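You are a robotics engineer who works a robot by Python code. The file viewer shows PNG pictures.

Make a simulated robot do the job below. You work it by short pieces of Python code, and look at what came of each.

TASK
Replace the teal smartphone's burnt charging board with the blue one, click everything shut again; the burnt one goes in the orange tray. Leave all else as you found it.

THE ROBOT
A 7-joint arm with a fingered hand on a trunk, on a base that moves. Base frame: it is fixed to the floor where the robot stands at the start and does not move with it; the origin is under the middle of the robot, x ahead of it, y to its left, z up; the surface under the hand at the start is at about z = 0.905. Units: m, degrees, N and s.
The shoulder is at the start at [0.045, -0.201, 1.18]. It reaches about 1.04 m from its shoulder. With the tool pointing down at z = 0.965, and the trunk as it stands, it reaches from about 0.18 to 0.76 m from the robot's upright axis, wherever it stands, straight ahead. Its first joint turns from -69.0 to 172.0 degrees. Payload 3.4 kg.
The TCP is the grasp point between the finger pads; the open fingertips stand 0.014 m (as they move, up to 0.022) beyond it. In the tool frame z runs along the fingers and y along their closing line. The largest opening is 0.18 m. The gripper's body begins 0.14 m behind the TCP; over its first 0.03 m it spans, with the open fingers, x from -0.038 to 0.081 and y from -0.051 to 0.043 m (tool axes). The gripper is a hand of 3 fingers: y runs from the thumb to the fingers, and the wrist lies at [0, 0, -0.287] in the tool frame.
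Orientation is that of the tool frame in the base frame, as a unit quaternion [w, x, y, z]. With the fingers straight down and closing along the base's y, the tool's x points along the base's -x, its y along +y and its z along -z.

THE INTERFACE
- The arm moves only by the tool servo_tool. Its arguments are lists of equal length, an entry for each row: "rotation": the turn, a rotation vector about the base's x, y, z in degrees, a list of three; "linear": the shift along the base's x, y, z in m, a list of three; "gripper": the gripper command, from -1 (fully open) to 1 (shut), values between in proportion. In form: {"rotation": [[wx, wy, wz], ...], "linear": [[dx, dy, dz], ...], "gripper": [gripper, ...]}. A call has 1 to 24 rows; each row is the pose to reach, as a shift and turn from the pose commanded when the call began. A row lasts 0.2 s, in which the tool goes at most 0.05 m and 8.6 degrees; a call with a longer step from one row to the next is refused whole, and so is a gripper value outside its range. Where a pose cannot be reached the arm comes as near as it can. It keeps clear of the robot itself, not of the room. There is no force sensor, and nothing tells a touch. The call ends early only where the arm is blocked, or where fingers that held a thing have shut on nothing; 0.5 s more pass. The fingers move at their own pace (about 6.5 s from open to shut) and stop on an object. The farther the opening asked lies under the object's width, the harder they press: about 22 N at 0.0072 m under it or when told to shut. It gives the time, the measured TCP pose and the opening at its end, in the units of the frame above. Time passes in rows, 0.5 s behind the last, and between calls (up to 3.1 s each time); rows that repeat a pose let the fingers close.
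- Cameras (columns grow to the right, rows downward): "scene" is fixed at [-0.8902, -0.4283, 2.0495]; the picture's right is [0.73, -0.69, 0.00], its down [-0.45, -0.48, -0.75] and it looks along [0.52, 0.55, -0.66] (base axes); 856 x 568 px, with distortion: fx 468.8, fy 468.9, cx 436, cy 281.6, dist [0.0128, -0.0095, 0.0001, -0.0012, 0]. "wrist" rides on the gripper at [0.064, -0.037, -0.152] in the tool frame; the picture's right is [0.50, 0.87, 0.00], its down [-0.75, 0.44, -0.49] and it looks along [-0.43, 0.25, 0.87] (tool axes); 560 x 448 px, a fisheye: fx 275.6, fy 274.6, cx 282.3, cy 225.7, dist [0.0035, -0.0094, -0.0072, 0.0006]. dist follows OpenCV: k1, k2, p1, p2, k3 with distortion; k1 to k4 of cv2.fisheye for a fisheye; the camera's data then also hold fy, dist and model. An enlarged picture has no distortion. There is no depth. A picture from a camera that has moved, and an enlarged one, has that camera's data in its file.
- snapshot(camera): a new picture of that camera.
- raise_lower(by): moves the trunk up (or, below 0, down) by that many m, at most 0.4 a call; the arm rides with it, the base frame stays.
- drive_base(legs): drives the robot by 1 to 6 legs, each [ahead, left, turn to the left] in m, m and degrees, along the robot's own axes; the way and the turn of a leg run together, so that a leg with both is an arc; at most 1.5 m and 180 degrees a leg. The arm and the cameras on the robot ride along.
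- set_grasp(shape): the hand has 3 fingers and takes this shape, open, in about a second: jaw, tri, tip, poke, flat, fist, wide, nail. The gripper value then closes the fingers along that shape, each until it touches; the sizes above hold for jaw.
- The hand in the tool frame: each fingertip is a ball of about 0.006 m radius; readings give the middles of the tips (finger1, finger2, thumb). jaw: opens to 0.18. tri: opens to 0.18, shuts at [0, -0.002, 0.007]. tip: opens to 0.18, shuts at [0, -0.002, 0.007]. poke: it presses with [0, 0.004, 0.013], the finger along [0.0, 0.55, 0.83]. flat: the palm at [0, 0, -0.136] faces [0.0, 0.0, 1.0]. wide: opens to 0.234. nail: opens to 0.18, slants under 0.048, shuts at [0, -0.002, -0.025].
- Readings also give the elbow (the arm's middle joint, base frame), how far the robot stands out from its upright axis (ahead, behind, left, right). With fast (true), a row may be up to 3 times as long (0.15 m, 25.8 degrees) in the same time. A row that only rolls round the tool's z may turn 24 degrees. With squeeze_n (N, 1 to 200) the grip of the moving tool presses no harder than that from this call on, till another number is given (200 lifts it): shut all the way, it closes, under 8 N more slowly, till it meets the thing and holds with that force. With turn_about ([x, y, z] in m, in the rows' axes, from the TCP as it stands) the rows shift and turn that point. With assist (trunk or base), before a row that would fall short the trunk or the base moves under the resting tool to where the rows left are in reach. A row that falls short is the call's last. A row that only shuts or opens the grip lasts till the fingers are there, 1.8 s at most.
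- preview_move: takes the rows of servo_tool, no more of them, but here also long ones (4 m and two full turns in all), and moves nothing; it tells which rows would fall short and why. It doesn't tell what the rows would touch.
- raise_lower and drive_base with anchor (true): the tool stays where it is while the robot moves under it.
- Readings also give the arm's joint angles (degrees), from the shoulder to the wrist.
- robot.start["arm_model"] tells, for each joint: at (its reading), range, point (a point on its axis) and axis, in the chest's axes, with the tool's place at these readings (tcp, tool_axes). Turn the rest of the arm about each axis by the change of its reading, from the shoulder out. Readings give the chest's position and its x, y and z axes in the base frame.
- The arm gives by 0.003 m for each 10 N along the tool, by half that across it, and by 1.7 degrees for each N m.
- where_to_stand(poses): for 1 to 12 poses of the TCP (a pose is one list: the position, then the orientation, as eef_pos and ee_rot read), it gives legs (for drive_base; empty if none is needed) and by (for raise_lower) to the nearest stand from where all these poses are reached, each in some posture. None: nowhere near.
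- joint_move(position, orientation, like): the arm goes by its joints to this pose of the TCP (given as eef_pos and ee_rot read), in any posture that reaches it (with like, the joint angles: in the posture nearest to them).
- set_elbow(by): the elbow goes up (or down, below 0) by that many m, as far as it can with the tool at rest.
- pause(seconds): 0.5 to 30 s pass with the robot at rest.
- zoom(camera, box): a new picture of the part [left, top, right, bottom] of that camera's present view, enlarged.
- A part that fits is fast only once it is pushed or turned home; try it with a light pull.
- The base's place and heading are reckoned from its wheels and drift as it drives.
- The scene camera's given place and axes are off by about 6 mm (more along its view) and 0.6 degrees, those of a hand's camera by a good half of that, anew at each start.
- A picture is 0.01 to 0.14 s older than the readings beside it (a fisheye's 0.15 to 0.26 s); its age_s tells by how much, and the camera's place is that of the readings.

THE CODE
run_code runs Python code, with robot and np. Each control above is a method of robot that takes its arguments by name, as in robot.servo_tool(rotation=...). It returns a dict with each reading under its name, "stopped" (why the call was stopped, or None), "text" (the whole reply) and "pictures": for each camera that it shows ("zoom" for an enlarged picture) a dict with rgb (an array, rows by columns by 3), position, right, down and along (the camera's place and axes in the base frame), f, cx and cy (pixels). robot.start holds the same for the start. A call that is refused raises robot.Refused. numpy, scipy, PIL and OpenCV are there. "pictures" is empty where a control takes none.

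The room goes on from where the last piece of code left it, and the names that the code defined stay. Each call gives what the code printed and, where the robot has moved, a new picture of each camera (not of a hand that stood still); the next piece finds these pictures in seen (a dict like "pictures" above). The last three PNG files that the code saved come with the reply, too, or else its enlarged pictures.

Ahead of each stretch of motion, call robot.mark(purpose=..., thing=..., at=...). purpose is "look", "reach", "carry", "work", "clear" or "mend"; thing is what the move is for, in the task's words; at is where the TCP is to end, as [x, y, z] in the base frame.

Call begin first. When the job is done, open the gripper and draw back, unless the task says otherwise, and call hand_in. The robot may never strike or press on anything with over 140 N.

Request:
begin()

```text
The code runs in /workdir/runs/start0.
t: 0.0
eef_pos: [0.4482, -0.1879, 1.1023]
ee_rot: [0.0, 0.0, 1.0, 0.0]
opening: 0.1799
shape: jaw
fingertips: [[0.0832, 0.0485, 0.007], [-0.0829, 0.0485, 0.0073], [0.0003, -0.0963, 0.0074]]
joint angles: [103.9, 49.6, -69.0, 104.7, -76.4, 115.3, 149.2]
elbow: [0.312, -0.4725, 1.2374]
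trunk travel left (down, up): [-0.287, 0.255]
robot x, y, heading: [0.0012, -0.002, 0.1]
stands out: [0.56, 0.255, 0.235, 0.561]
chest position: [0.0294, -0.0056, 1.1805]
chest axes: [[0.9962, 0.0004, -0.0869], [0.0, 1.0, 0.0045], [0.0869, -0.0044, 0.9962]]
at 0 s; pictures: scene, wrist
```

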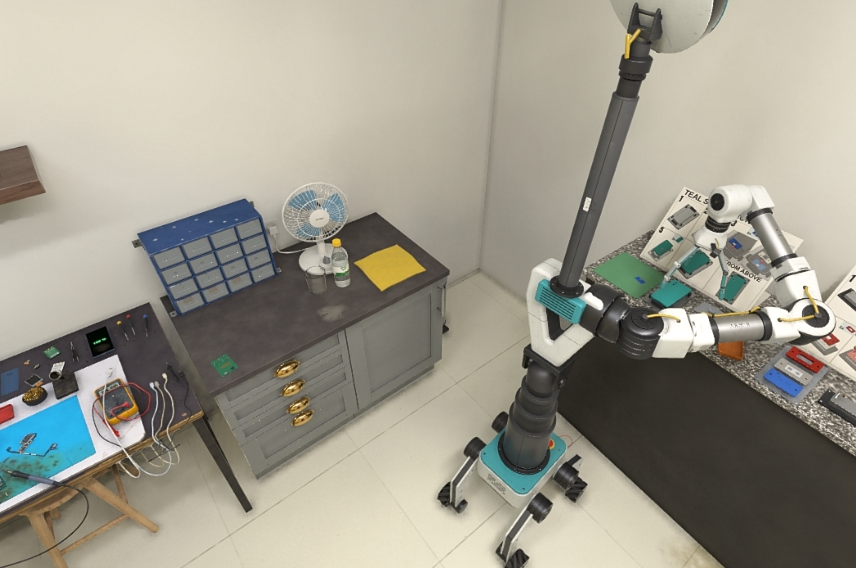

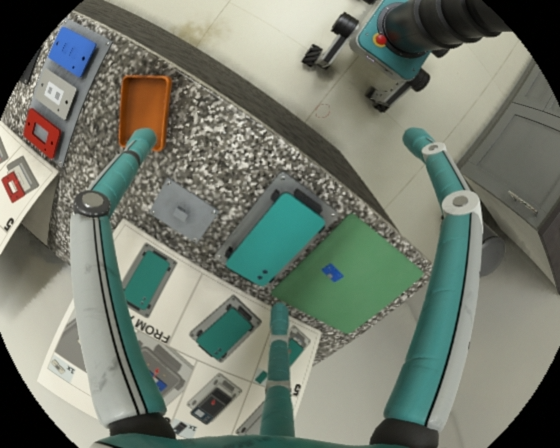

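```python
from PIL import Image
import json
print(robot.start.keys())
print(robot.start['text'])
print(robot.start['arm_model'])
def zm(cam, box, name):
    r=robot.zoom(camera=cam, box=box)
    p=r['pictures']['zoom']
    Image.fromarray(p['rgb']).save(name)
    return p
a=zm('scene',[580,170,820,370],'a.png')
print({k:v for k,v in a.items() if k!='rgb'}, a['rgb'].shape)
b=zm('wrist',[200,160,380,304],'b.png')
c=zm('wrist',[40,220,320,448],'c.png')
print({k:v for k,v in b.items() if k!='rgb'}, b['rgb'].shape)
print({k:v for k,v in robot.start['pictures']['wrist'].items() if k!='rgb'})
```

```text
dict_keys(['stopped', 'text', 't', 'eef_pos', 'ee_rot', 'opening', 'shape', 'fingertips', 'joint angles', 'elbow', 'trunk travel left (down, up)', 'robot x, y, heading', 'stands out', 'chest position', 'chest axes', 'pictures', 'arm_model'])
t: 0.0
eef_pos: [0.4482, -0.1879, 1.1023]
ee_rot: [0.0, 0.0, 1.0, 0.0]
opening: 0.1799
shape: jaw
fingertips: [[0.0832, 0.0485, 0.007], [-0.0829, 0.0485, 0.0073], [0.0003, -0.0963, 0.0074]]
joint angles: [103.9, 49.6, -69.0, 104.7, -76.4, 115.3, 149.2]
elbow: [0.312, -0.4725, 1.2374]
trunk travel left (down, up): [-0.287, 0.255]
robot x, y, heading: [0.0012, -0.002, 0.1]
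stands out: [0.56, 0.255, 0.235, 0.561]
chest position: [0.0294, -0.0056, 1.1805]
chest axes: [[0.9962, 0.0004, -0.0869], [0.0, 1.0, 0.0045], [0.0869, -0.0044, 0.9962]]
{'at': [103.85, 49.55, -68.98, 104.71, -76.4, 115.27, 149.24], 'range': [[-66.0, 170.0], [-23.0, 147.0], [-147.0, 147.0], [2.0, 144.0], [-164.0, 164.0], [-115.0, 115.0], [-172.0, 172.0]], 'point': [[0.0161, -0.1208, 0.0009], [0.0161, -0.1957, 0.0012], [0.0887, -0.2835, 0.0198], [0.2775, -0.4689, 0.0797], [0.35, -0.3988, 0.1412], [0.3954, -0.1763, 0.2469], [0.4003, -0.1767, 0.1921]], 'axis': [[-0.0004, -1.0, 0.0044], [0.2425, -0.0044, -0.9701], [0.6291, -0.7606, 0.1607], [-0.4913, -0.2288, 0.8404], [0.4229, 0.7808, 0.4598], [-0.8556, 0.5112, -0.0812], [0.0894, -0.0086, -0.996]], 'slides': [False, False, False, False, False, False, False], 'tcp': [0.421, -0.1787, -0.0392], 'tool_axes': [[-0.996, -0.0003, -0.0894], [0.0005, 1.0, -0.0086], [0.0894, -0.0086, -0.996]]}
{'position': array([-0.8902, -0.4283,  2.0495]), 'right': array([ 0.7264, -0.6873,  0.    ]), 'down': array([-0.4538, -0.4797, -0.751 ]), 'along': array([ 0.5161,  0.5455, -0.6604]), 'f': 1334.5, 'cx': -322.9, 'cy': 317.1, 'age_s': 0.046} (569, 856, 3)
{'position': array([ 0.3841, -0.2264,  1.2527]), 'right': array([-0.4999,  0.8661,  0.001 ]), 'down': array([0.7537, 0.4346, 0.493 ]), 'along': array([ 0.4265,  0.2472, -0.87  ]), 'f': 802.4, 'cx': 254.1, 'cy': 259.2, 'age_s': 0.216} (560, 560, 3)
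{'position': array([ 0.3841, -0.2264,  1.2527]), 'right': array([-0.4999,  0.8661,  0.001 ]), 'down': array([0.7537, 0.4346, 0.493 ]), 'along': array([ 0.4265,  0.2472, -0.87  ]), 'f': 275.6, 'cx': 282.3, 'cy': 225.7, 'fy': 274.6, 'dist': array([ 0.0035, -0.0094, -0.0072,  0.0006]), 'model': 'fisheye', 'age_s': 0.216}
at 0 s; pictures: a.png, b.png, c.png
```

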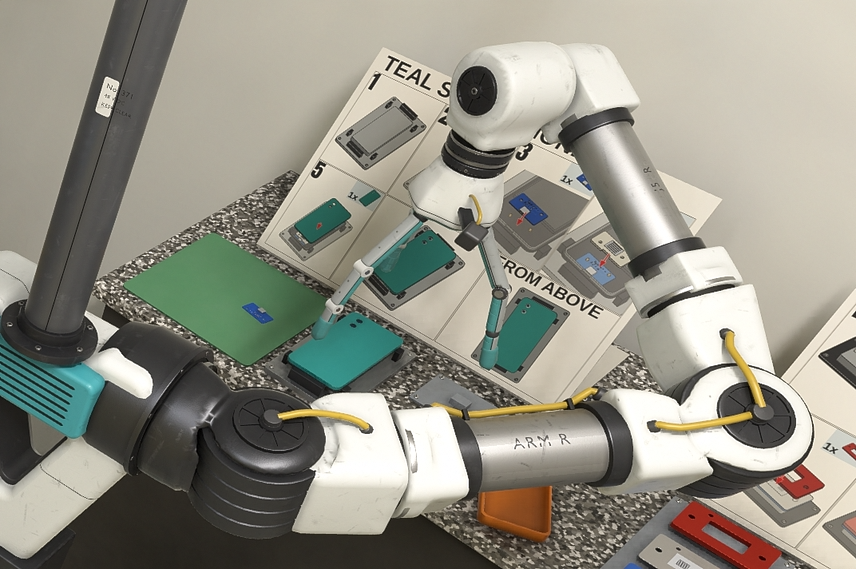

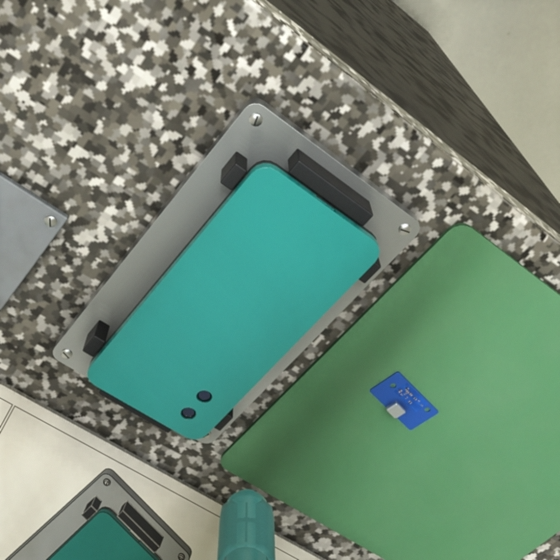

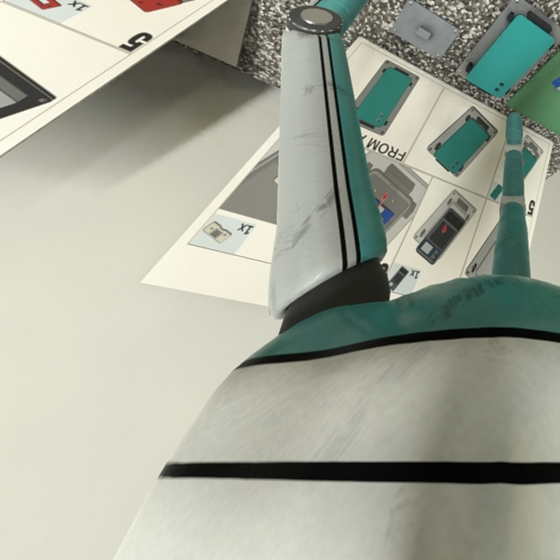

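```python
a=zm('scene',[710,215,800,285],'a.png')
b=zm('scene',[640,185,730,265],'b.png')
c=zm('scene',[625,260,715,320],'c.png')
```

```text
at 0 s; pictures: a.png, b.png, c.png
```

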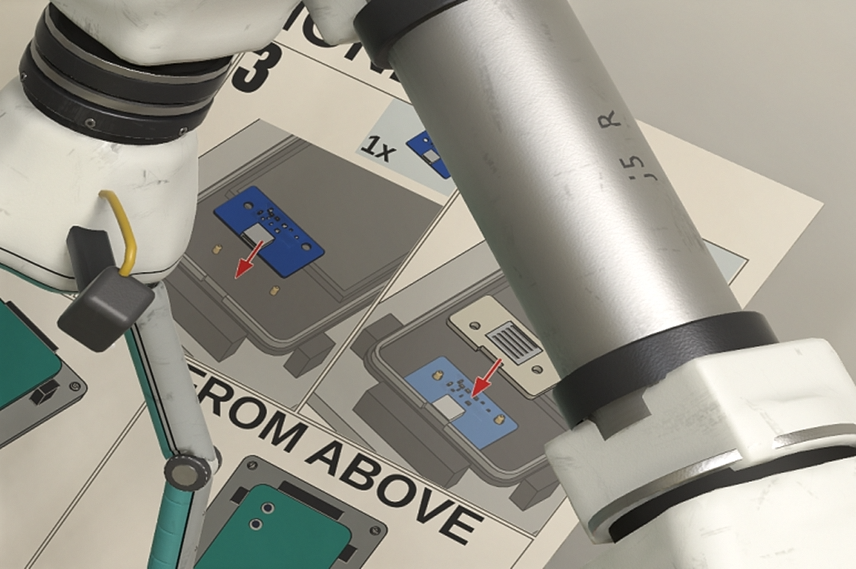

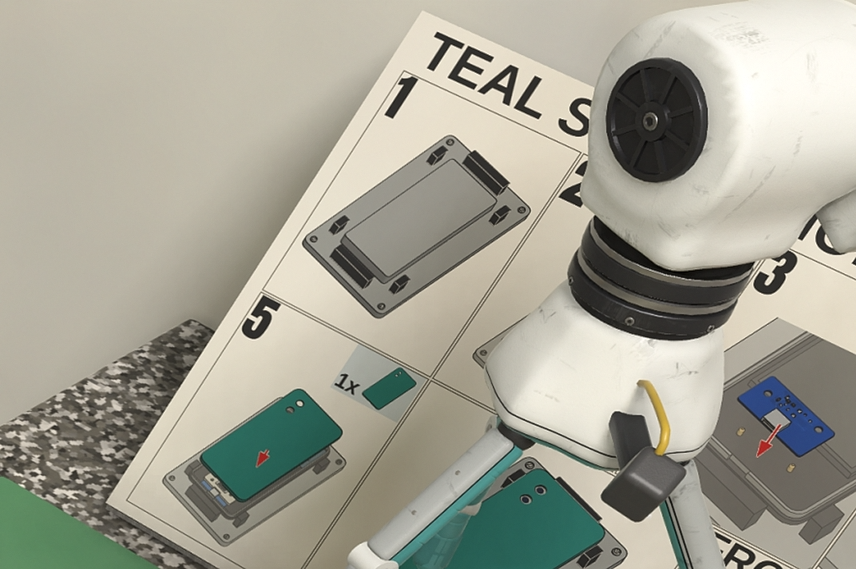

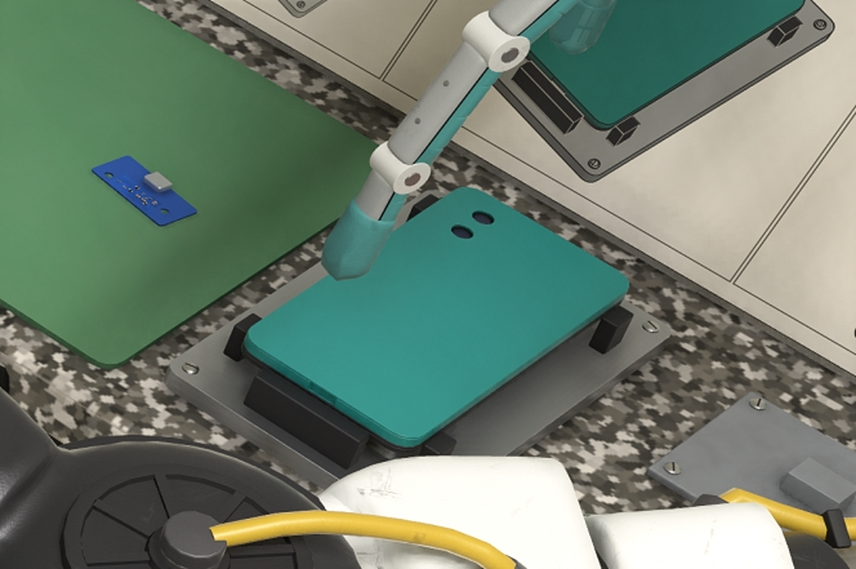

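```python
a=zm('wrist',[215,170,340,295],'a.png')
b=zm('wrist',[305,245,360,300],'b.png')
c=zm('wrist',[140,170,230,250],'c.png')
```

```text
at 0 s; pictures: a.png, b.png, c.png
```

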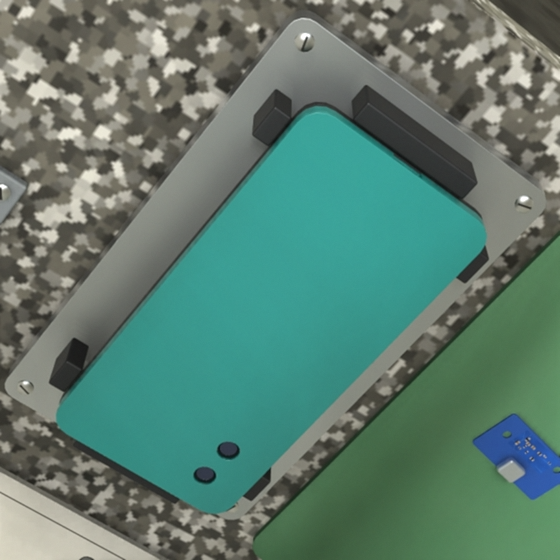

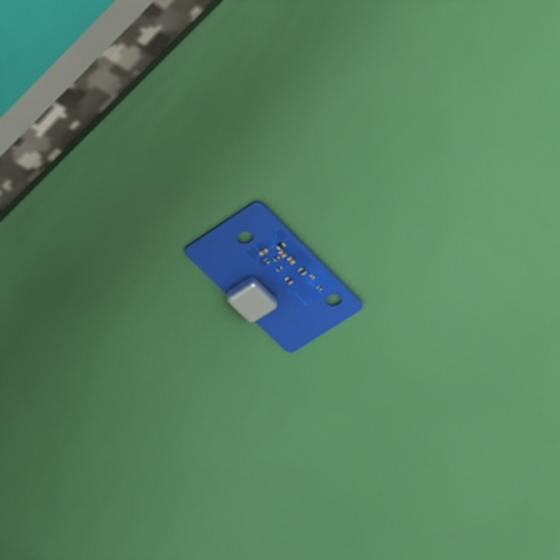

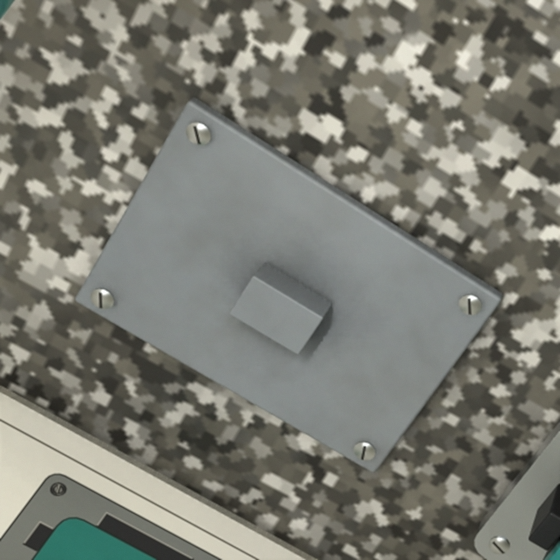

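```python
a2=zm('wrist',[165,355,265,440],'a.png')
b2=zm('wrist',[185,285,275,365],'b.png')
c2=zm('scene',[645,275,700,312],'c.png')
```

```text
at 0 s; pictures: a.png, b.png, c.png
```

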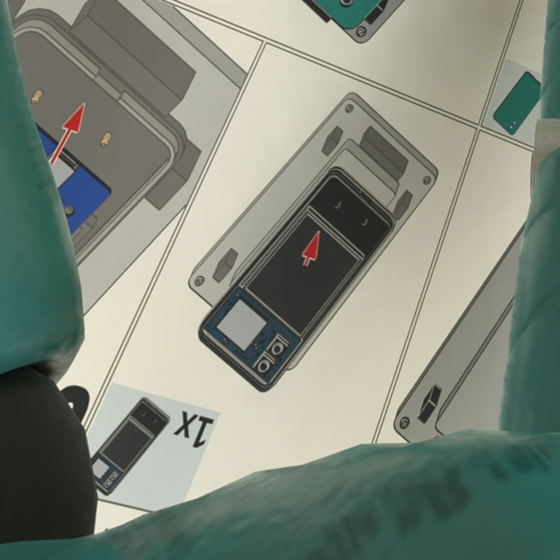

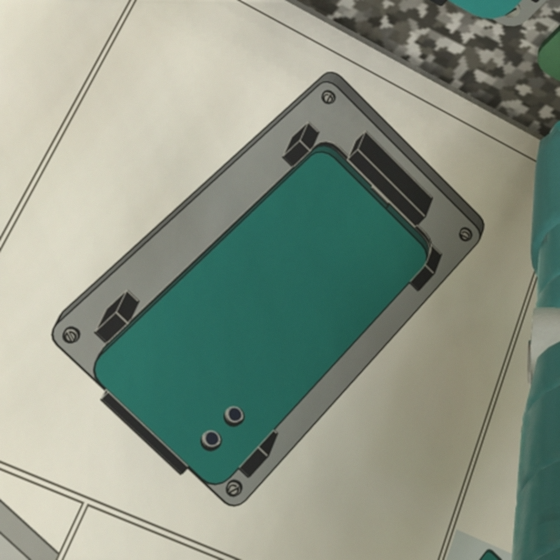

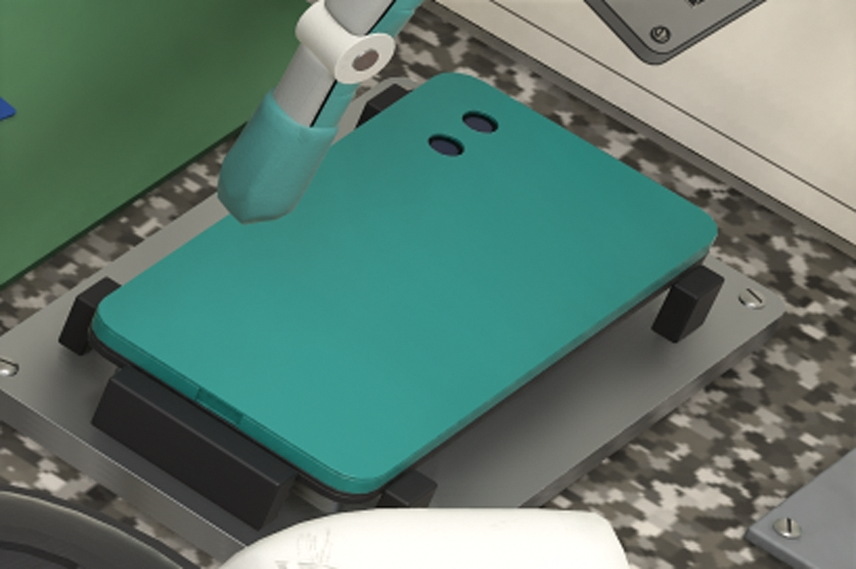

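```python
import cv2, pickle
from scipy.spatial.transform import Rotation as Rot
from scipy.optimize import least_squares
np.set_printoptions(precision=4, suppress=True, linewidth=150)
def camR(p): return np.array([p['right'],p['down'],p['along']],float)
def proj(p,P):
    P=np.asarray(P,float); q=(P-p['position'])@camR(p).T
    x=q[...,0]/q[...,2]; y=q[...,1]/q[...,2]
    fy=p.get('fy',p['f'])
    if p.get('model')=='fisheye':
        r=np.hypot(q[...,0],q[...,1]); th=np.arctan2(r,q[...,2]); k=p['dist']
        td=th*(1+k[0]*th**2+k[1]*th**4+k[2]*th**6+k[3]*th**8)
        x=q[...,0]/np.maximum(r,1e-9)*td; y=q[...,1]/np.maximum(r,1e-9)*td
    elif 'dist' in p:
        k1,k2,p1,p2,k3=p['dist']; r2=x*x+y*y; s=1+k1*r2+k2*r2**2+k3*r2**3
        x,y=x*s+2*p1*x*y+p2*(r2+2*x*x), y*s+p1*(r2+2*y*y)+2*p2*x*y
    return np.stack([p['f']*x+p['cx'],fy*y+p['cy']],-1)
def ray(p,uv):
    uv=np.asarray(uv,float); fy=p.get('fy',p['f'])
    x=(uv[...,0]-p['cx'])/p['f']; y=(uv[...,1]-p['cy'])/fy
    if p.get('model')=='fisheye':
        td=np.hypot(x,y); th=td.copy(); k=p['dist']
        for _ in range(12): th=td/(1+k[0]*th**2+k[1]*th**4+k[2]*th**6+k[3]*th**8)
        s=np.sin(th)/np.maximum(td,1e-9); d=np.stack([x*s,y*s,np.cos(th)],-1)
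    else: d=np.stack([x,y,np.ones_like(x)],-1)
    d=d@camR(p); return d/np.linalg.norm(d,axis=-1,keepdims=True)
def onz(p,uv,z):
    d=ray(p,uv); t=(z-p['position'][2])/d[...,2]; return p['position']+d*t[...,None] if d.ndim>1 else p['position']+d*t
def tri(obs):
    A=np.zeros((3,3)); b_=np.zeros(3)
    for p,uv in obs:
        d=ray(p,uv); M=np.eye(3)-np.outer(d,d); A+=M; b_+=M@p['position']
    X=np.linalg.solve(A,b_)
    return X,[float(np.round(np.linalg.norm(np.cross(X-p['position'],ray(p,uv))),5)) for p,uv in obs]
def ortho(p,xr,yr,z,res,name=None,grid=0.02):
    # up = +x, left = +y
    xs=np.arange(xr[1],xr[0],-res); ys=np.arange(yr[1],yr[0],-res)
    X,Y=np.meshgrid(xs,ys,indexing='ij'); uv=proj(p,np.stack([X,Y,np.full_like(X,z)],-1)).astype(np.float32)
    im=cv2.remap(np.ascontiguousarray(p['rgb']),uv[...,0],uv[...,1],cv2.INTER_CUBIC)
    if name:
        o=im.copy()
        if grid:
            for x in np.arange(np.ceil(xr[0]/grid)*grid,xr[1],grid):
                r=int(round((xr[1]-x)/res)); cv2.line(o,(0,r),(12,r),(255,255,0),1); cv2.putText(o,'%.3f'%x,(14,r+4),0,0.4,(255,255,0),1)
                for y in np.arange(np.ceil(yr[0]/grid)*grid,yr[1],grid):
                    cv2.drawMarker(o,(int(round((yr[1]-y)/res)),r),(255,0,0),0,5,1)
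            for y in np.arange(np.ceil(yr[0]/grid)*grid,yr[1],grid):
                c=int(round((yr[1]-y)/res)); cv2.line(o,(c,0),(c,10),(255,255,0),1); cv2.putText(o,'%.3f'%y,(c-20,22),0,0.35,(255,255,0),1)
        Image.fromarray(o).save(name)
    return im
W0=robot.start['pictures']['wrist']; S0=robot.start['pictures']['scene']
Z0={'phone_w':a,'blue_w':b,'fix_w':c,'phone_s':c2}
ortho(W0,(0.28,0.72),(-0.55,0.15),0.905,0.0007,'a.png',0.05)
Z0['wide_s']=zm('scene',[625,260,715,320],'tmp.jpg')
for n,u,v in [('screw FL',(522,203),(190,369)),('screw BR',(26,387),(651,326)),('cam1',(228,450),(461,232)),('cam2',(205,475),(483,218))]:
    print(n,tri([(Z0['phone_w'],u),(Z0['wide_s'],v)]))
for n,u,v in [('blue hole R',(245,237),(164,210)),('blue hole L',(334,299),(109,175))]:
    print(n,tri([(Z0['blue_w'],u),(Z0['wide_s'],v)]))
for n,u,v in [('fix screw',(470,303),(673,468)),('fix screw2',(365,451),(758,402))]:
    print(n,tri([(Z0['fix_w'],u),(Z0['wide_s'],v)]))
```

```text
screw FL (array([ 0.5164, -0.053 ,  0.8706]), [0.00456, 0.00456])
screw BR (array([ 0.6833, -0.1693,  0.8645]), [0.01132, 0.01132])
cam1 (array([ 0.6752, -0.0881,  0.8653]), [0.00625, 0.00625])
cam2 (array([ 0.6949, -0.089 ,  0.8615]), [0.00613, 0.00613])
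blue hole R (array([0.6145, 0.0085, 0.8563]), [0.00165, 0.00165])
blue hole L (array([0.6175, 0.0356, 0.8579]), [0.00021, 0.00021])
fix screw (array([ 0.5966, -0.2126,  0.8783]), [0.01181, 0.01181])
fix screw2 (array([ 0.6544, -0.2199,  0.8814]), [0.01294, 0.01294])
at 0 s; pictures: a.png
```

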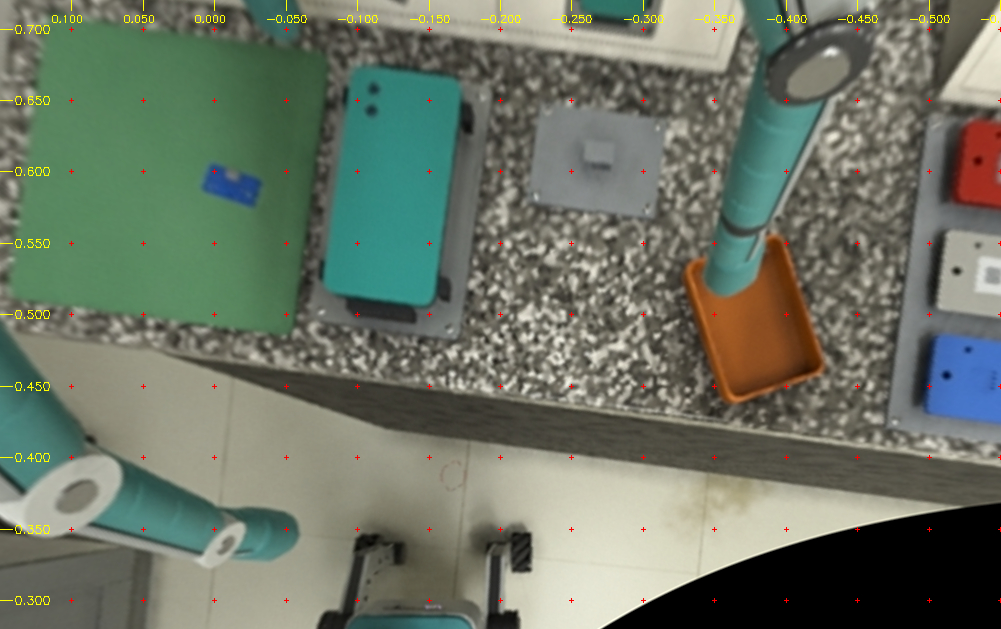

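```python
for k,n,u,v,z in [('phone_w','screw FL',(522,203),(190,369),0.912),('phone_w','screw BR',(26,387),(651,326),0.912),('phone_w','cam1',(228,450),(461,232),0.935),('phone_w','cam2',(205,475),(483,218),0.935),('blue_w','hole R',(245,237),(164,210),0.908),('blue_w','hole L',(334,299),(109,175),0.908),('fix_w','fs',(470,303),(673,468),0.911),('fix_w','fs2',(365,451),(758,402),0.911)]:
    A=onz(Z0[k],u,z);B=onz(Z0['wide_s'],v,z)
    print(n,A,B,B-A)
a3=zm('scene',[740,320,856,440],'a.png')
b3=zm('wrist',[0,0,190,190],'b.png')
c3=zm('scene',[560,200,700,340],'c.png')
```

```text
screw FL [ 0.501  -0.0762  0.912 ] [ 0.4699 -0.0617  0.912 ] [-0.0311  0.0145 -0.    ]
screw BR [ 0.6489 -0.186   0.912 ] [ 0.6176 -0.1691  0.912 ] [-0.0313  0.0169 -0.    ]
cam1 [ 0.621  -0.1184  0.935 ] [ 0.5864 -0.1021  0.935 ] [-0.0346  0.0163  0.    ]
cam2 [ 0.6347 -0.1201  0.935 ] [ 0.6001 -0.1041  0.935 ] [-0.0346  0.016   0.    ]
hole R [ 0.5836 -0.0238  0.908 ] [ 0.5508 -0.0089  0.908 ] [-0.0328  0.0149 -0.    ]
hole L [0.5878 0.0021 0.908 ] [0.5544 0.0163 0.908 ] [-0.0334  0.0141 -0.    ]
fs [ 0.5817 -0.2241  0.911 ] [ 0.5499 -0.208   0.911 ] [-0.0317  0.0161  0.    ]
fs2 [ 0.639  -0.2313  0.911 ] [ 0.6069 -0.2143  0.911 ] [-0.032  0.017  0.   ]
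at 0 s; pictures: a.png, b.png, c.png
```

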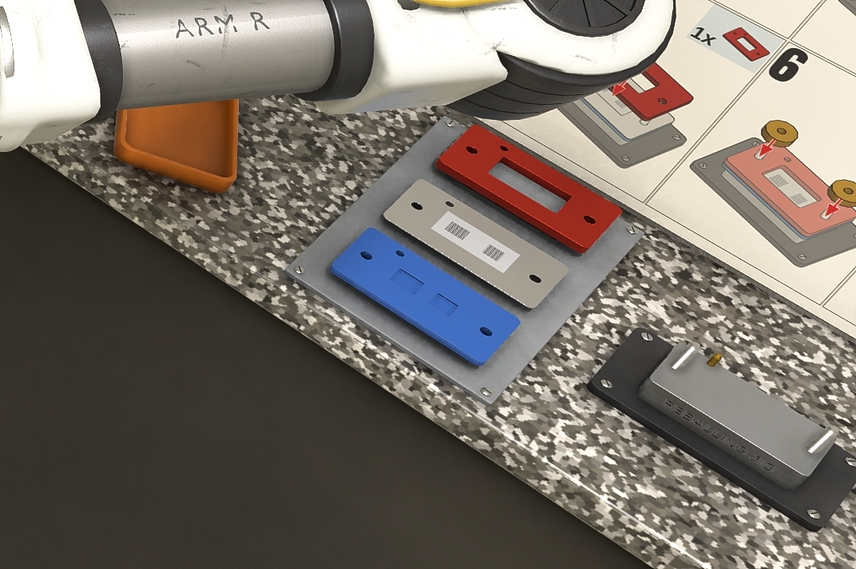

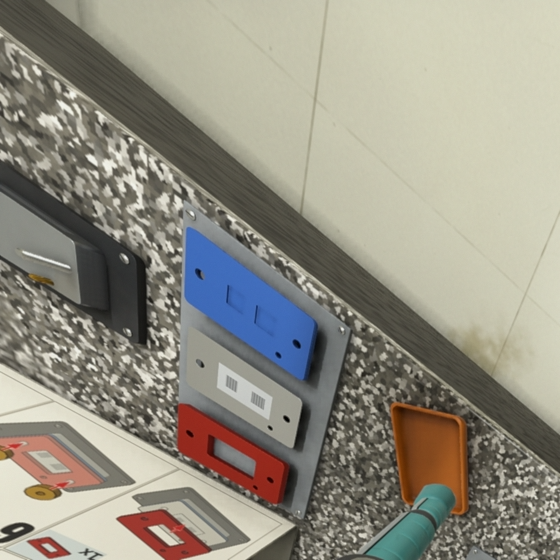

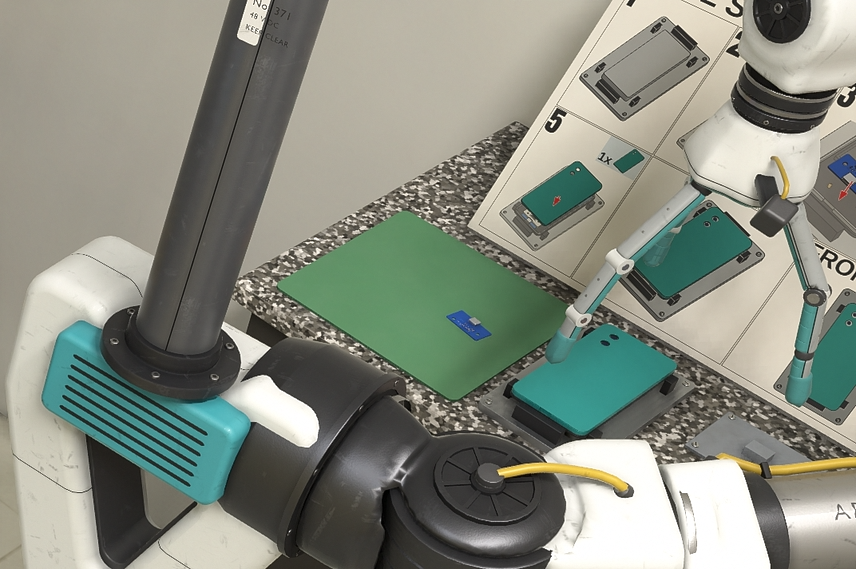

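```python
im=ortho(Z0['phone_w'],(0.47,0.68),(-0.21,-0.06),0.930,0.00025,'a.png',0.02)
hsv=cv2.cvtColor(im,cv2.COLOR_RGB2HSV)
m=((hsv[...,0]>80)&(hsv[...,0]<95)&(hsv[...,1]>110)&(hsv[...,2]>105)).astype(np.uint8)
cs,_=cv2.findContours(m,cv2.RETR_EXTERNAL,cv2.CHAIN_APPROX_NONE); cmax=max(cs,key=cv2.contourArea)
rc=cv2.minAreaRect(cmax); print(rc, 0.68-rc[0][1]*0.00025, -0.06-rc[0][0]*0.00025, np.array(rc[1])*0.00025)
ortho(Z0['blue_w'],(0.56,0.62),(-0.045,0.02),0.908,0.0001,'b.png',0.01)
f1=zm('wrist',[390,115,460,175],'c.png')
```

```text
((283.1908264160156, 417.4725341796875), (293.05181884765625, 600.2035522460938), 7.736691951751709) 0.5756318664550781 -0.13079770660400392 [0.0733 0.1501]
at 0 s; pictures: a.png, b.png, c.png
```

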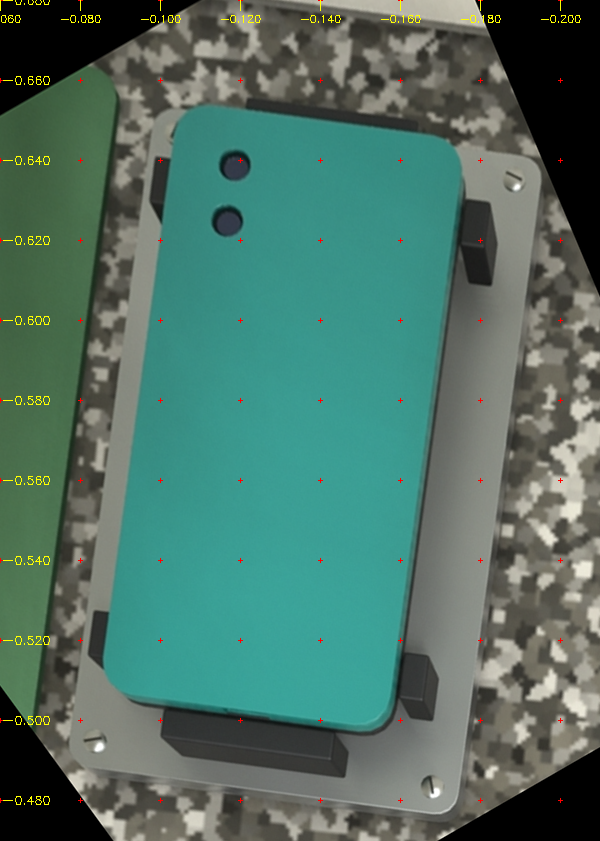

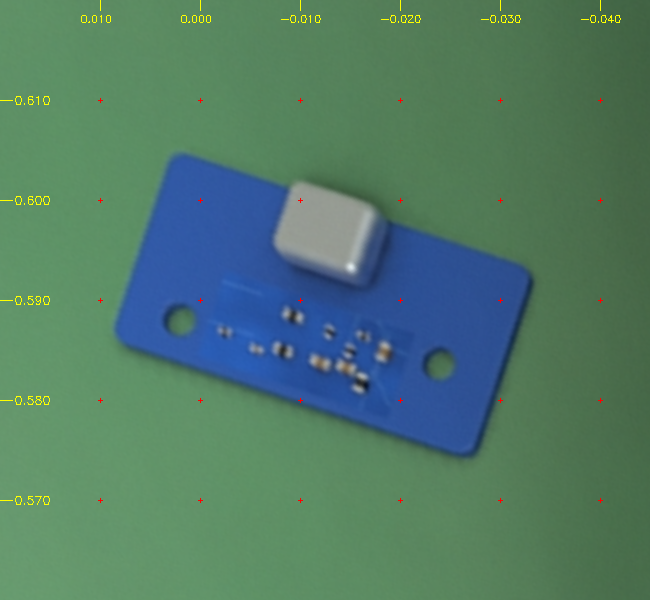

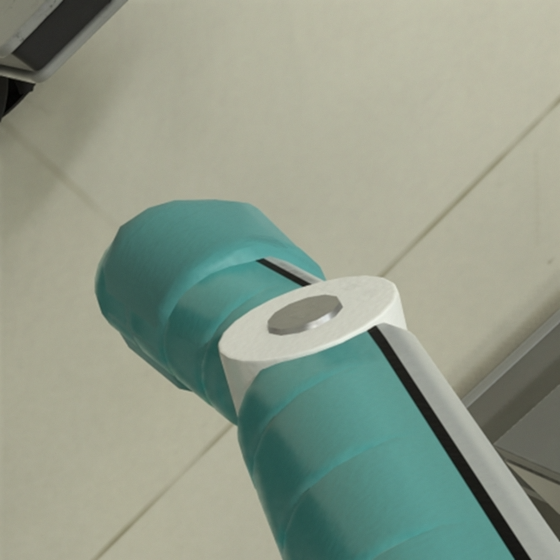

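```python
R0=Rot.from_quat([0,1,0,0])  # xyzw
def Ryaw(y): return Rot.from_euler('z',y,degrees=True)*R0
def q2R(q): return Rot.from_quat([q[1],q[2],q[3],q[0]])
def R2q(R): q=R.as_quat(); return [float(q[3]),float(q[0]),float(q[1]),float(q[2])]
def g_of(op): return float(np.clip(1-op/0.09,-1,1))
class St: pass
S=St(); S.p=np.array(robot.start['eef_pos'],float); S.R=R0; S.g=-1.0; S.last=robot.start
LOG=[]
def show(r):
    Rm=q2R(r['ee_rot']); e=(Rm*R0.inv()).as_euler('zyx',degrees=True)
    print('t',r['t'],'stop',r['stopped'],'pos',r['eef_pos'],'cmd',S.p.round(4),'zyx',e.round(2),'open',r['opening'],'\n tips',r['fingertips'],'\n q',r['joint angles'],'chest',r['chest position'])
def rows_of(poses):
    lin=[[float(v) for v in (np.array(p)-S.p)] for p,R,g in poses]
    rot=[[float(v) for v in (R*S.R.inv()).as_rotvec(degrees=True)] for p,R,g in poses]
    return dict(linear=lin,rotation=rot,gripper=[float(g) for p,R,g in poses])
def send(poses,quiet=False,**kw):
    r=None
    for i in range(0,len(poses),24):
        ch=poses[i:i+24]
        r=robot.servo_tool(**rows_of(ch),**kw)
        S.p=np.array(ch[-1][0],float); S.R=ch[-1][1]; S.g=ch[-1][2]; S.last=r
        LOG.append((S.p.copy(),S.R,S.g,{k:v for k,v in r.items() if k!='pictures'}))
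        if r['stopped']: print('STOPPED',r['text']); break
    if not quiet: show(r)
    return r
def line(p,R=None,g=None,n=None,p0=None,Ra=None,g0=None,v=0.03,w=7.5,ease=True):
    p0=S.p if p0 is None else np.array(p0,float); Ra=S.R if Ra is None else Ra; g0=S.g if g0 is None else g0
    R=Ra if R is None else R; g=g0 if g is None else g; p=np.array(p,float)
    rv=(R*Ra.inv()).as_rotvec(); k=1.5 if ease else 1
    if n is None: n=int(max(2,np.ceil(k*np.linalg.norm(p-p0)/v),np.ceil(k*np.degrees(np.linalg.norm(rv))/w)))
    out=[]
    for i in range(1,n+1):
        t=i/n; s=3*t*t-2*t**3 if ease else t
        out.append((p0+(p-p0)*s,Rot.from_rotvec(rv*s)*Ra,g))
    return out
def prev(poses):
    r=robot.preview_move(**rows_of(poses)); print(r['text']); return r
PY=-7.7
def ex(y): return np.array([np.cos(np.radians(y)),np.sin(np.radians(y)),0])
def ey(y): return ex(y+90)
hov=np.array([0.5758,-0.1303,0.995])+0.014*ey(PY)
prev([(hov,Ryaw(PY),0),(hov-[0,0,0.065],Ryaw(PY),0),(hov+[0,0.18,0],Ryaw(PY),0),(hov+[0,0.18,-0.08],Ryaw(PY),0)])
prev([(np.array([0.52,-0.12,0.91]),Ryaw(y),0) for y in (0,40,80,120,160,175)])
```

```text
every row is in reach
fingertips at the last pose, as now bent (base frame): [[0.501, 0.123, 0.908], [0.665, 0.101, 0.908], [0.564, -0.031, 0.908]]
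every row is in reach
fingertips at the last pose, as now bent (base frame): [[0.598, -0.175, 0.903], [0.432, -0.16, 0.903], [0.527, -0.024, 0.903]]
at 0 s; pictures: scene, wrist
```

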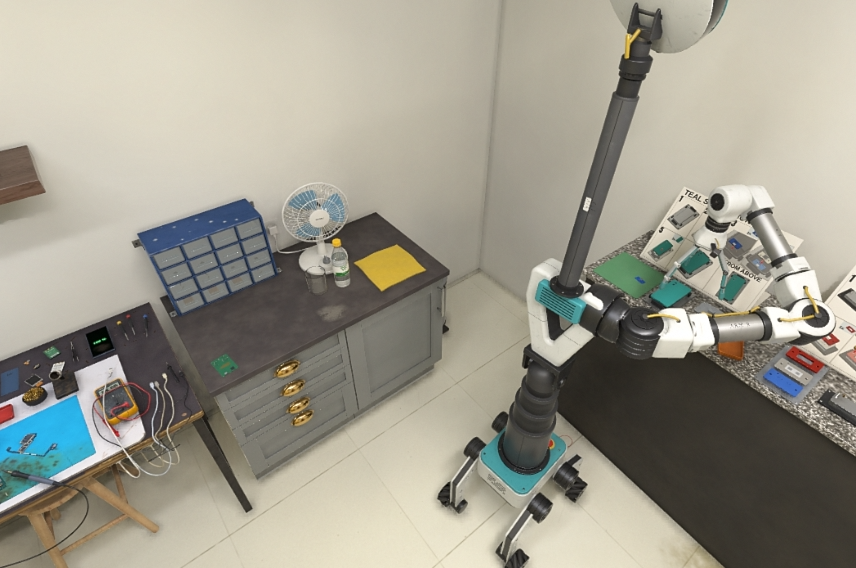

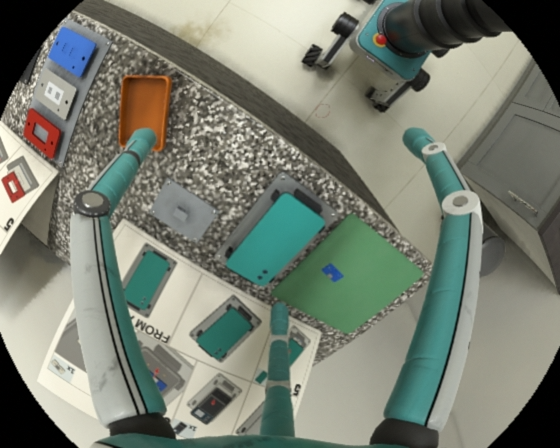

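```python
Z0['tray_w']=zm('wrist',[100,60,200,165],'tmp.jpg')
Z0['mid_w']=zm('wrist',[170,110,280,210],'tmp.jpg')
Z0['mat_w']=zm('wrist',[270,200,430,340],'tmp.jpg')
robot.mark(purpose='reach',thing="teal smartphone's back cover",at=[float(hov[0]),float(hov[1]),0.935])
r=robot.set_grasp(shape='nail'); show(r)
r=send(line(hov,Ryaw(PY),g_of(0.13),n=10))
W1=r['pictures']['wrist']; print({k:v for k,v in W1.items() if k!='rgb'})
```

```text
t 0.9 stop None pos [0.4479, -0.1877, 1.102] cmd [ 0.4482 -0.1879  1.1023] zyx [ 0.    0.11 -0.  ] open 0.1799 
 tips [[0.0832, 0.0485, 0.007], [-0.0829, 0.0485, 0.0073], [0.0003, -0.0963, 0.0074]] 
 q [103.8, 49.6, -69.0, 104.7, -76.3, 115.2, 149.3] chest [0.0294, -0.0056, 1.1805]
t 4.0 stop None pos [0.5771, -0.1158, 0.9964] cmd [ 0.5777 -0.1164  0.995 ] zyx [-7.68 -0.02  0.23] open 0.131 
 tips [[0.0628, 0.0358, 0.0079], [-0.0615, 0.0358, 0.0082], [0.0006, -0.0725, 0.0067]] 
 q [106.0, 36.1, -91.0, 84.9, -81.7, 96.2, 146.9] chest [0.0294, -0.0046, 1.18]
Traceback (most recent call last):
  File "code9", line 7, in <module>
    W1=r['pictures']['wrist']; print({k:v for k,v in W1.items() if k!='rgb'})
       ~~~~~~~~~~~~~^^^^^^^^^
KeyError: 'wrist'
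at 4 s; pictures: scene, wrist, 022_zoom.png, 023_zoom.png, 024_zoom.png
```

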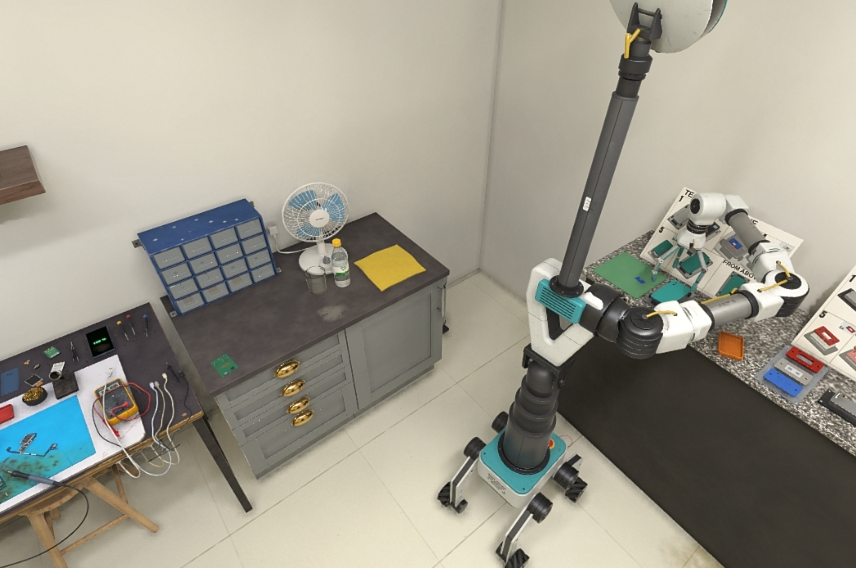

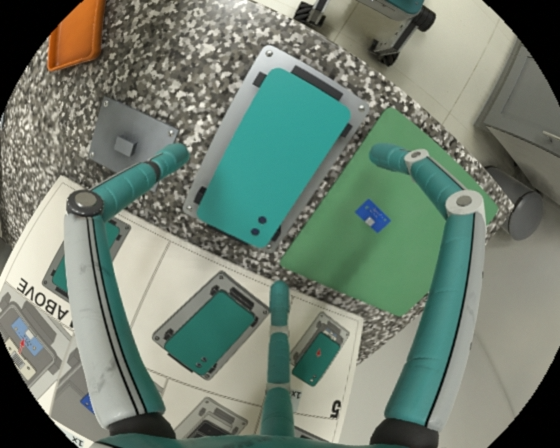

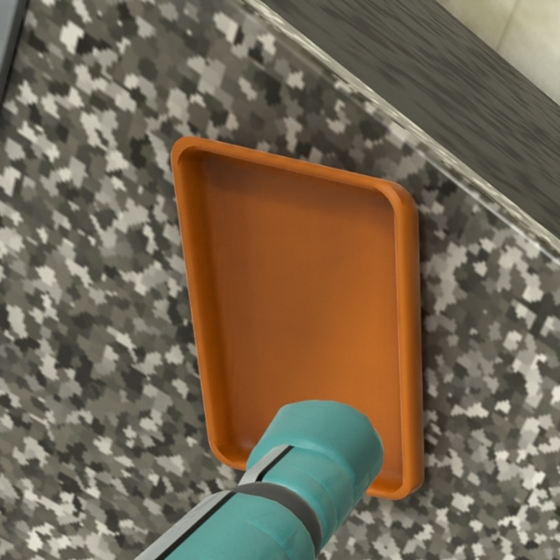

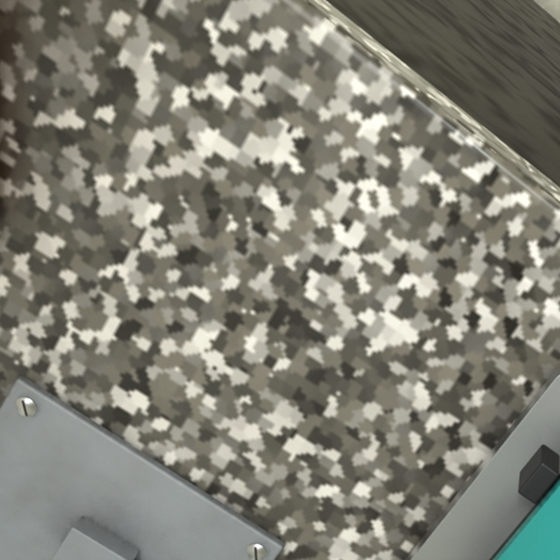

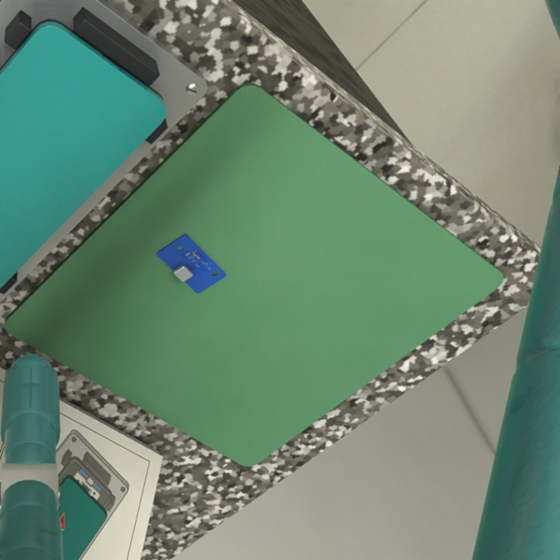

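```python
import time
V={}
def zz(box,cam='wrist'): return robot.zoom(camera=cam,box=[int(round(x)) for x in box])['pictures']['zoom']
def scan(name,xs=(70,210,350),ys=(20,160),sz=140):
    r=robot.snapshot(camera='wrist'); full=r['pictures']['wrist']
    tiles=[zz([x,y,x+sz,y+sz]) for x in xs for y in ys]
    V[name]=dict(full=full,tiles=tiles,read={k:v for k,v in r.items() if k!='pictures'},cmd=(S.p.copy(),S.R,S.g),last={k:v for k,v in S.last.items() if k!='pictures'})
    return V[name]
t0=time.time(); v=scan('v1'); print(time.time()-t0)
print(v['read']); print({k:x for k,x in v['full'].items() if k!='rgb'})
print([(t['f'],t['position']) for t in v['tiles']])
V['v0']=dict(full=W0,tiles=[Z0[k] for k in ['mat_w','phone_w','fix_w','tray_w','mid_w','blue_w']],read={k:x for k,x in robot.start.items() if k!='pictures'},cmd=(np.array(robot.start['eef_pos']),R0,-1))
p1=zm('wrist',[245,35,375,145],'a.png'); p2=zm('wrist',[180,165,290,260],'b.png'); p3=zm('scene',[640,255,715,312],'c.png')
v['tiles']+= [p1,p2,zz([335,178,410,253]),zz([85,90,185,190])]
```

```text
7.283905744552612
{'stopped': None, 'text': 'taken', 'taken': ''}
{'position': array([ 0.5092, -0.145 ,  1.1489]), 'right': array([-0.3791,  0.9253,  0.0016]), 'down': array([0.8054, 0.3292, 0.4929]), 'along': array([ 0.4556,  0.1881, -0.8701]), 'f': 275.6, 'cx': 282.3, 'cy': 225.7, 'fy': 274.6, 'dist': array([ 0.0035, -0.0094, -0.0072,  0.0006]), 'model': 'fisheye', 'age_s': 0.214}
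[(497.8, array([ 0.5092, -0.145 ,  1.1489])), (754.8, array([ 0.5092, -0.145 ,  1.1489])), (776.8, array([ 0.5092, -0.145 ,  1.1489])), (1049.2, array([ 0.5092, -0.145 ,  1.1489])), (517.2, array([ 0.5092, -0.145 ,  1.1489])), (772.2, array([ 0.5092, -0.145 ,  1.1489]))]
at 4 s; pictures: a.png, b.png, c.png
```

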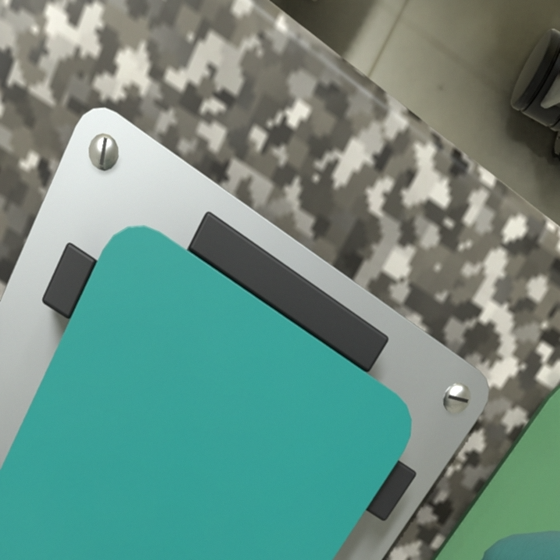

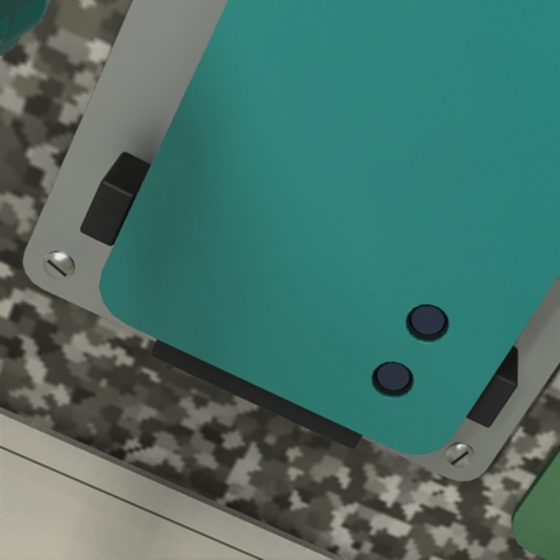

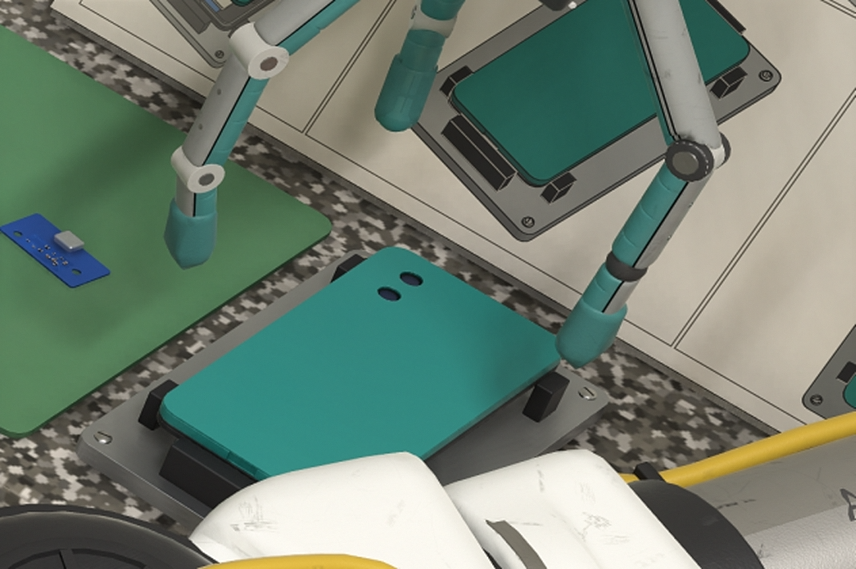

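```python
def mosaic(v,xr,yr,z,res,pose=None):
    xs=np.arange(xr[1],xr[0],-res); ys=np.arange(yr[1],yr[0],-res)
    X,Y=np.meshgrid(xs,ys,indexing='ij'); P=np.stack([X,Y,np.full_like(X,z)],-1)
    out=np.zeros(X.shape+(3,),np.uint8); best=np.zeros(X.shape)
    for t in v['tiles']:
        if pose is not None: t=dict(t,**pose)
        uv=proj(t,P).astype(np.float32); h,w=t['rgb'].shape[:2]
        ok=(uv[...,0]>1)&(uv[...,0]<w-2)&(uv[...,1]>1)&(uv[...,1]<h-2)&(((P-t['position'])@t['along'])>0)&(t['f']>best)
        im=cv2.remap(np.ascontiguousarray(t['rgb']),uv[...,0],uv[...,1],cv2.INTER_LINEAR)
        out[ok]=im[ok]; best[ok]=t['f']
    return out,best>0
XR=(0.40,0.72); YR=(-0.40,0.16); RES=0.0003
def tablemask(im,ok):
    g=cv2.cvtColor(im,cv2.COLOR_RGB2GRAY).astype(np.float32); hsv=cv2.cvtColor(cv2.GaussianBlur(im,(0,0),2),cv2.COLOR_RGB2HSV)
    mu=cv2.blur(g,(17,17)); sd=np.sqrt(np.maximum(cv2.blur(g*g,(17,17))-mu*mu,0))
    m=ok&(hsv[...,1]<75)&(sd>0.09*mu)
    return g,cv2.morphologyEx(m.astype(np.uint8),cv2.MORPH_CLOSE,np.ones((5,5),np.uint8))&ok
def prep(name):
    v=V[name]; im,ok=mosaic(v,XR,YR,0.905,RES); v['mos']=im; v['g'],m=tablemask(im,ok)
    v['m']=cv2.erode(m.astype(np.uint8),np.ones((41,41),np.uint8))
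def px2w(c,r): return np.array([XR[1]-r*RES,YR[1]-c*RES,0.905])
def match(na,nb,h=18,s=35,step=24):
    A,B=V[na],V[nb]; out=[]
    H,Wd=A['g'].shape
    for r in range(h+s,H-h-s,step):
        for c in range(h+s,Wd-h-s,step):
            if not A['m'][r,c]: continue
            res=cv2.matchTemplate(B['g'][r-h-s:r+h+s+1,c-h-s:c+h+s+1],A['g'][r-h:r+h+1,c-h:c+h+1],cv2.TM_CCOEFF_NORMED)
            _,mx,_,(j,i)=cv2.minMaxLoc(res)
            if mx<0.9 or i in(0,2*s) or j in (0,2*s) or not B['m'][r+i-s,c+j-s]: continue
            di=0.5*(res[i-1,j]-res[i+1,j])/(res[i-1,j]-2*mx+res[i+1,j]); dj=0.5*(res[i,j-1]-res[i,j+1])/(res[i,j-1]-2*mx+res[i,j+1])
            out.append((px2w(c,r),px2w(c+j-s+dj,r+i-s+di)))
    return np.array(out)
prep('v0');prep('v1')
M={('v0','v1'):match('v0','v1')}
m=M[('v0','v1')]; print(len(m)); d=(m[:,1]-m[:,0])*1000
for i in range(0,len(m),max(1,len(m)//20)): print(m[i,0],d[i])
Image.fromarray(np.vstack([V['v0']['mos'],V['v1']['mos']])).resize((933,1066)).save('a.png')
```

```text
237
[0.7041 0.0001 0.905 ] [2.0164 2.3384 0.    ]
[ 0.6897 -0.1655  0.905 ] [1.7816 0.5139 0.    ]
[ 0.6753 -0.2375  0.905 ] [ 1.695  -0.2018  0.    ]
[ 0.6609 -0.3095  0.905 ] [ 1.6175 -0.8634  0.    ]
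[ 0.5817 -0.3239  0.905 ] [ 0.8573 -0.9989  0.    ]
[ 0.5673 -0.2519  0.905 ] [ 0.6324 -0.3168  0.    ]
[ 0.5601 -0.2591  0.905 ] [ 0.5616 -0.4013  0.    ]
[ 0.5529 -0.2303  0.905 ] [ 0.4928 -0.1004  0.    ]
[ 0.5385 -0.2087  0.905 ] [ 0.341  -0.0345  0.    ]
[ 0.5313 -0.2951  0.905 ] [ 0.3067 -0.8096  0.    ]
[ 0.5241 -0.2879  0.905 ] [ 0.2672 -0.7538  0.    ]
[ 0.5169 -0.2807  0.905 ] [ 0.1429 -0.6368  0.    ]
[ 0.5097 -0.2807  0.905 ] [ 0.0994 -0.6855  0.    ]
[ 0.5025 -0.2735  0.905 ] [ 0.053  -0.6446  0.    ]
[ 0.4953 -0.2663  0.905 ] [-0.0472 -0.5593  0.    ]
[ 0.4881 -0.2231  0.905 ] [-0.117  -0.1756  0.    ]
[0.4809 0.0145 0.905 ] [-0.3742  2.2368  0.    ]
[ 0.4809 -0.2231  0.905 ] [-0.1628 -0.1531  0.    ]
[ 0.4737 -0.0575  0.905 ] [-0.4057  1.4947  0.    ]
[ 0.4737 -0.2447  0.905 ] [-0.2629 -0.3505  0.    ]
[ 0.4665 -0.2447  0.905 ] [-0.3331 -0.3812  0.    ]
[ 0.4593 -0.2807  0.905 ] [-0.3549 -0.6843  0.    ]
at 4 s; pictures: a.png
```

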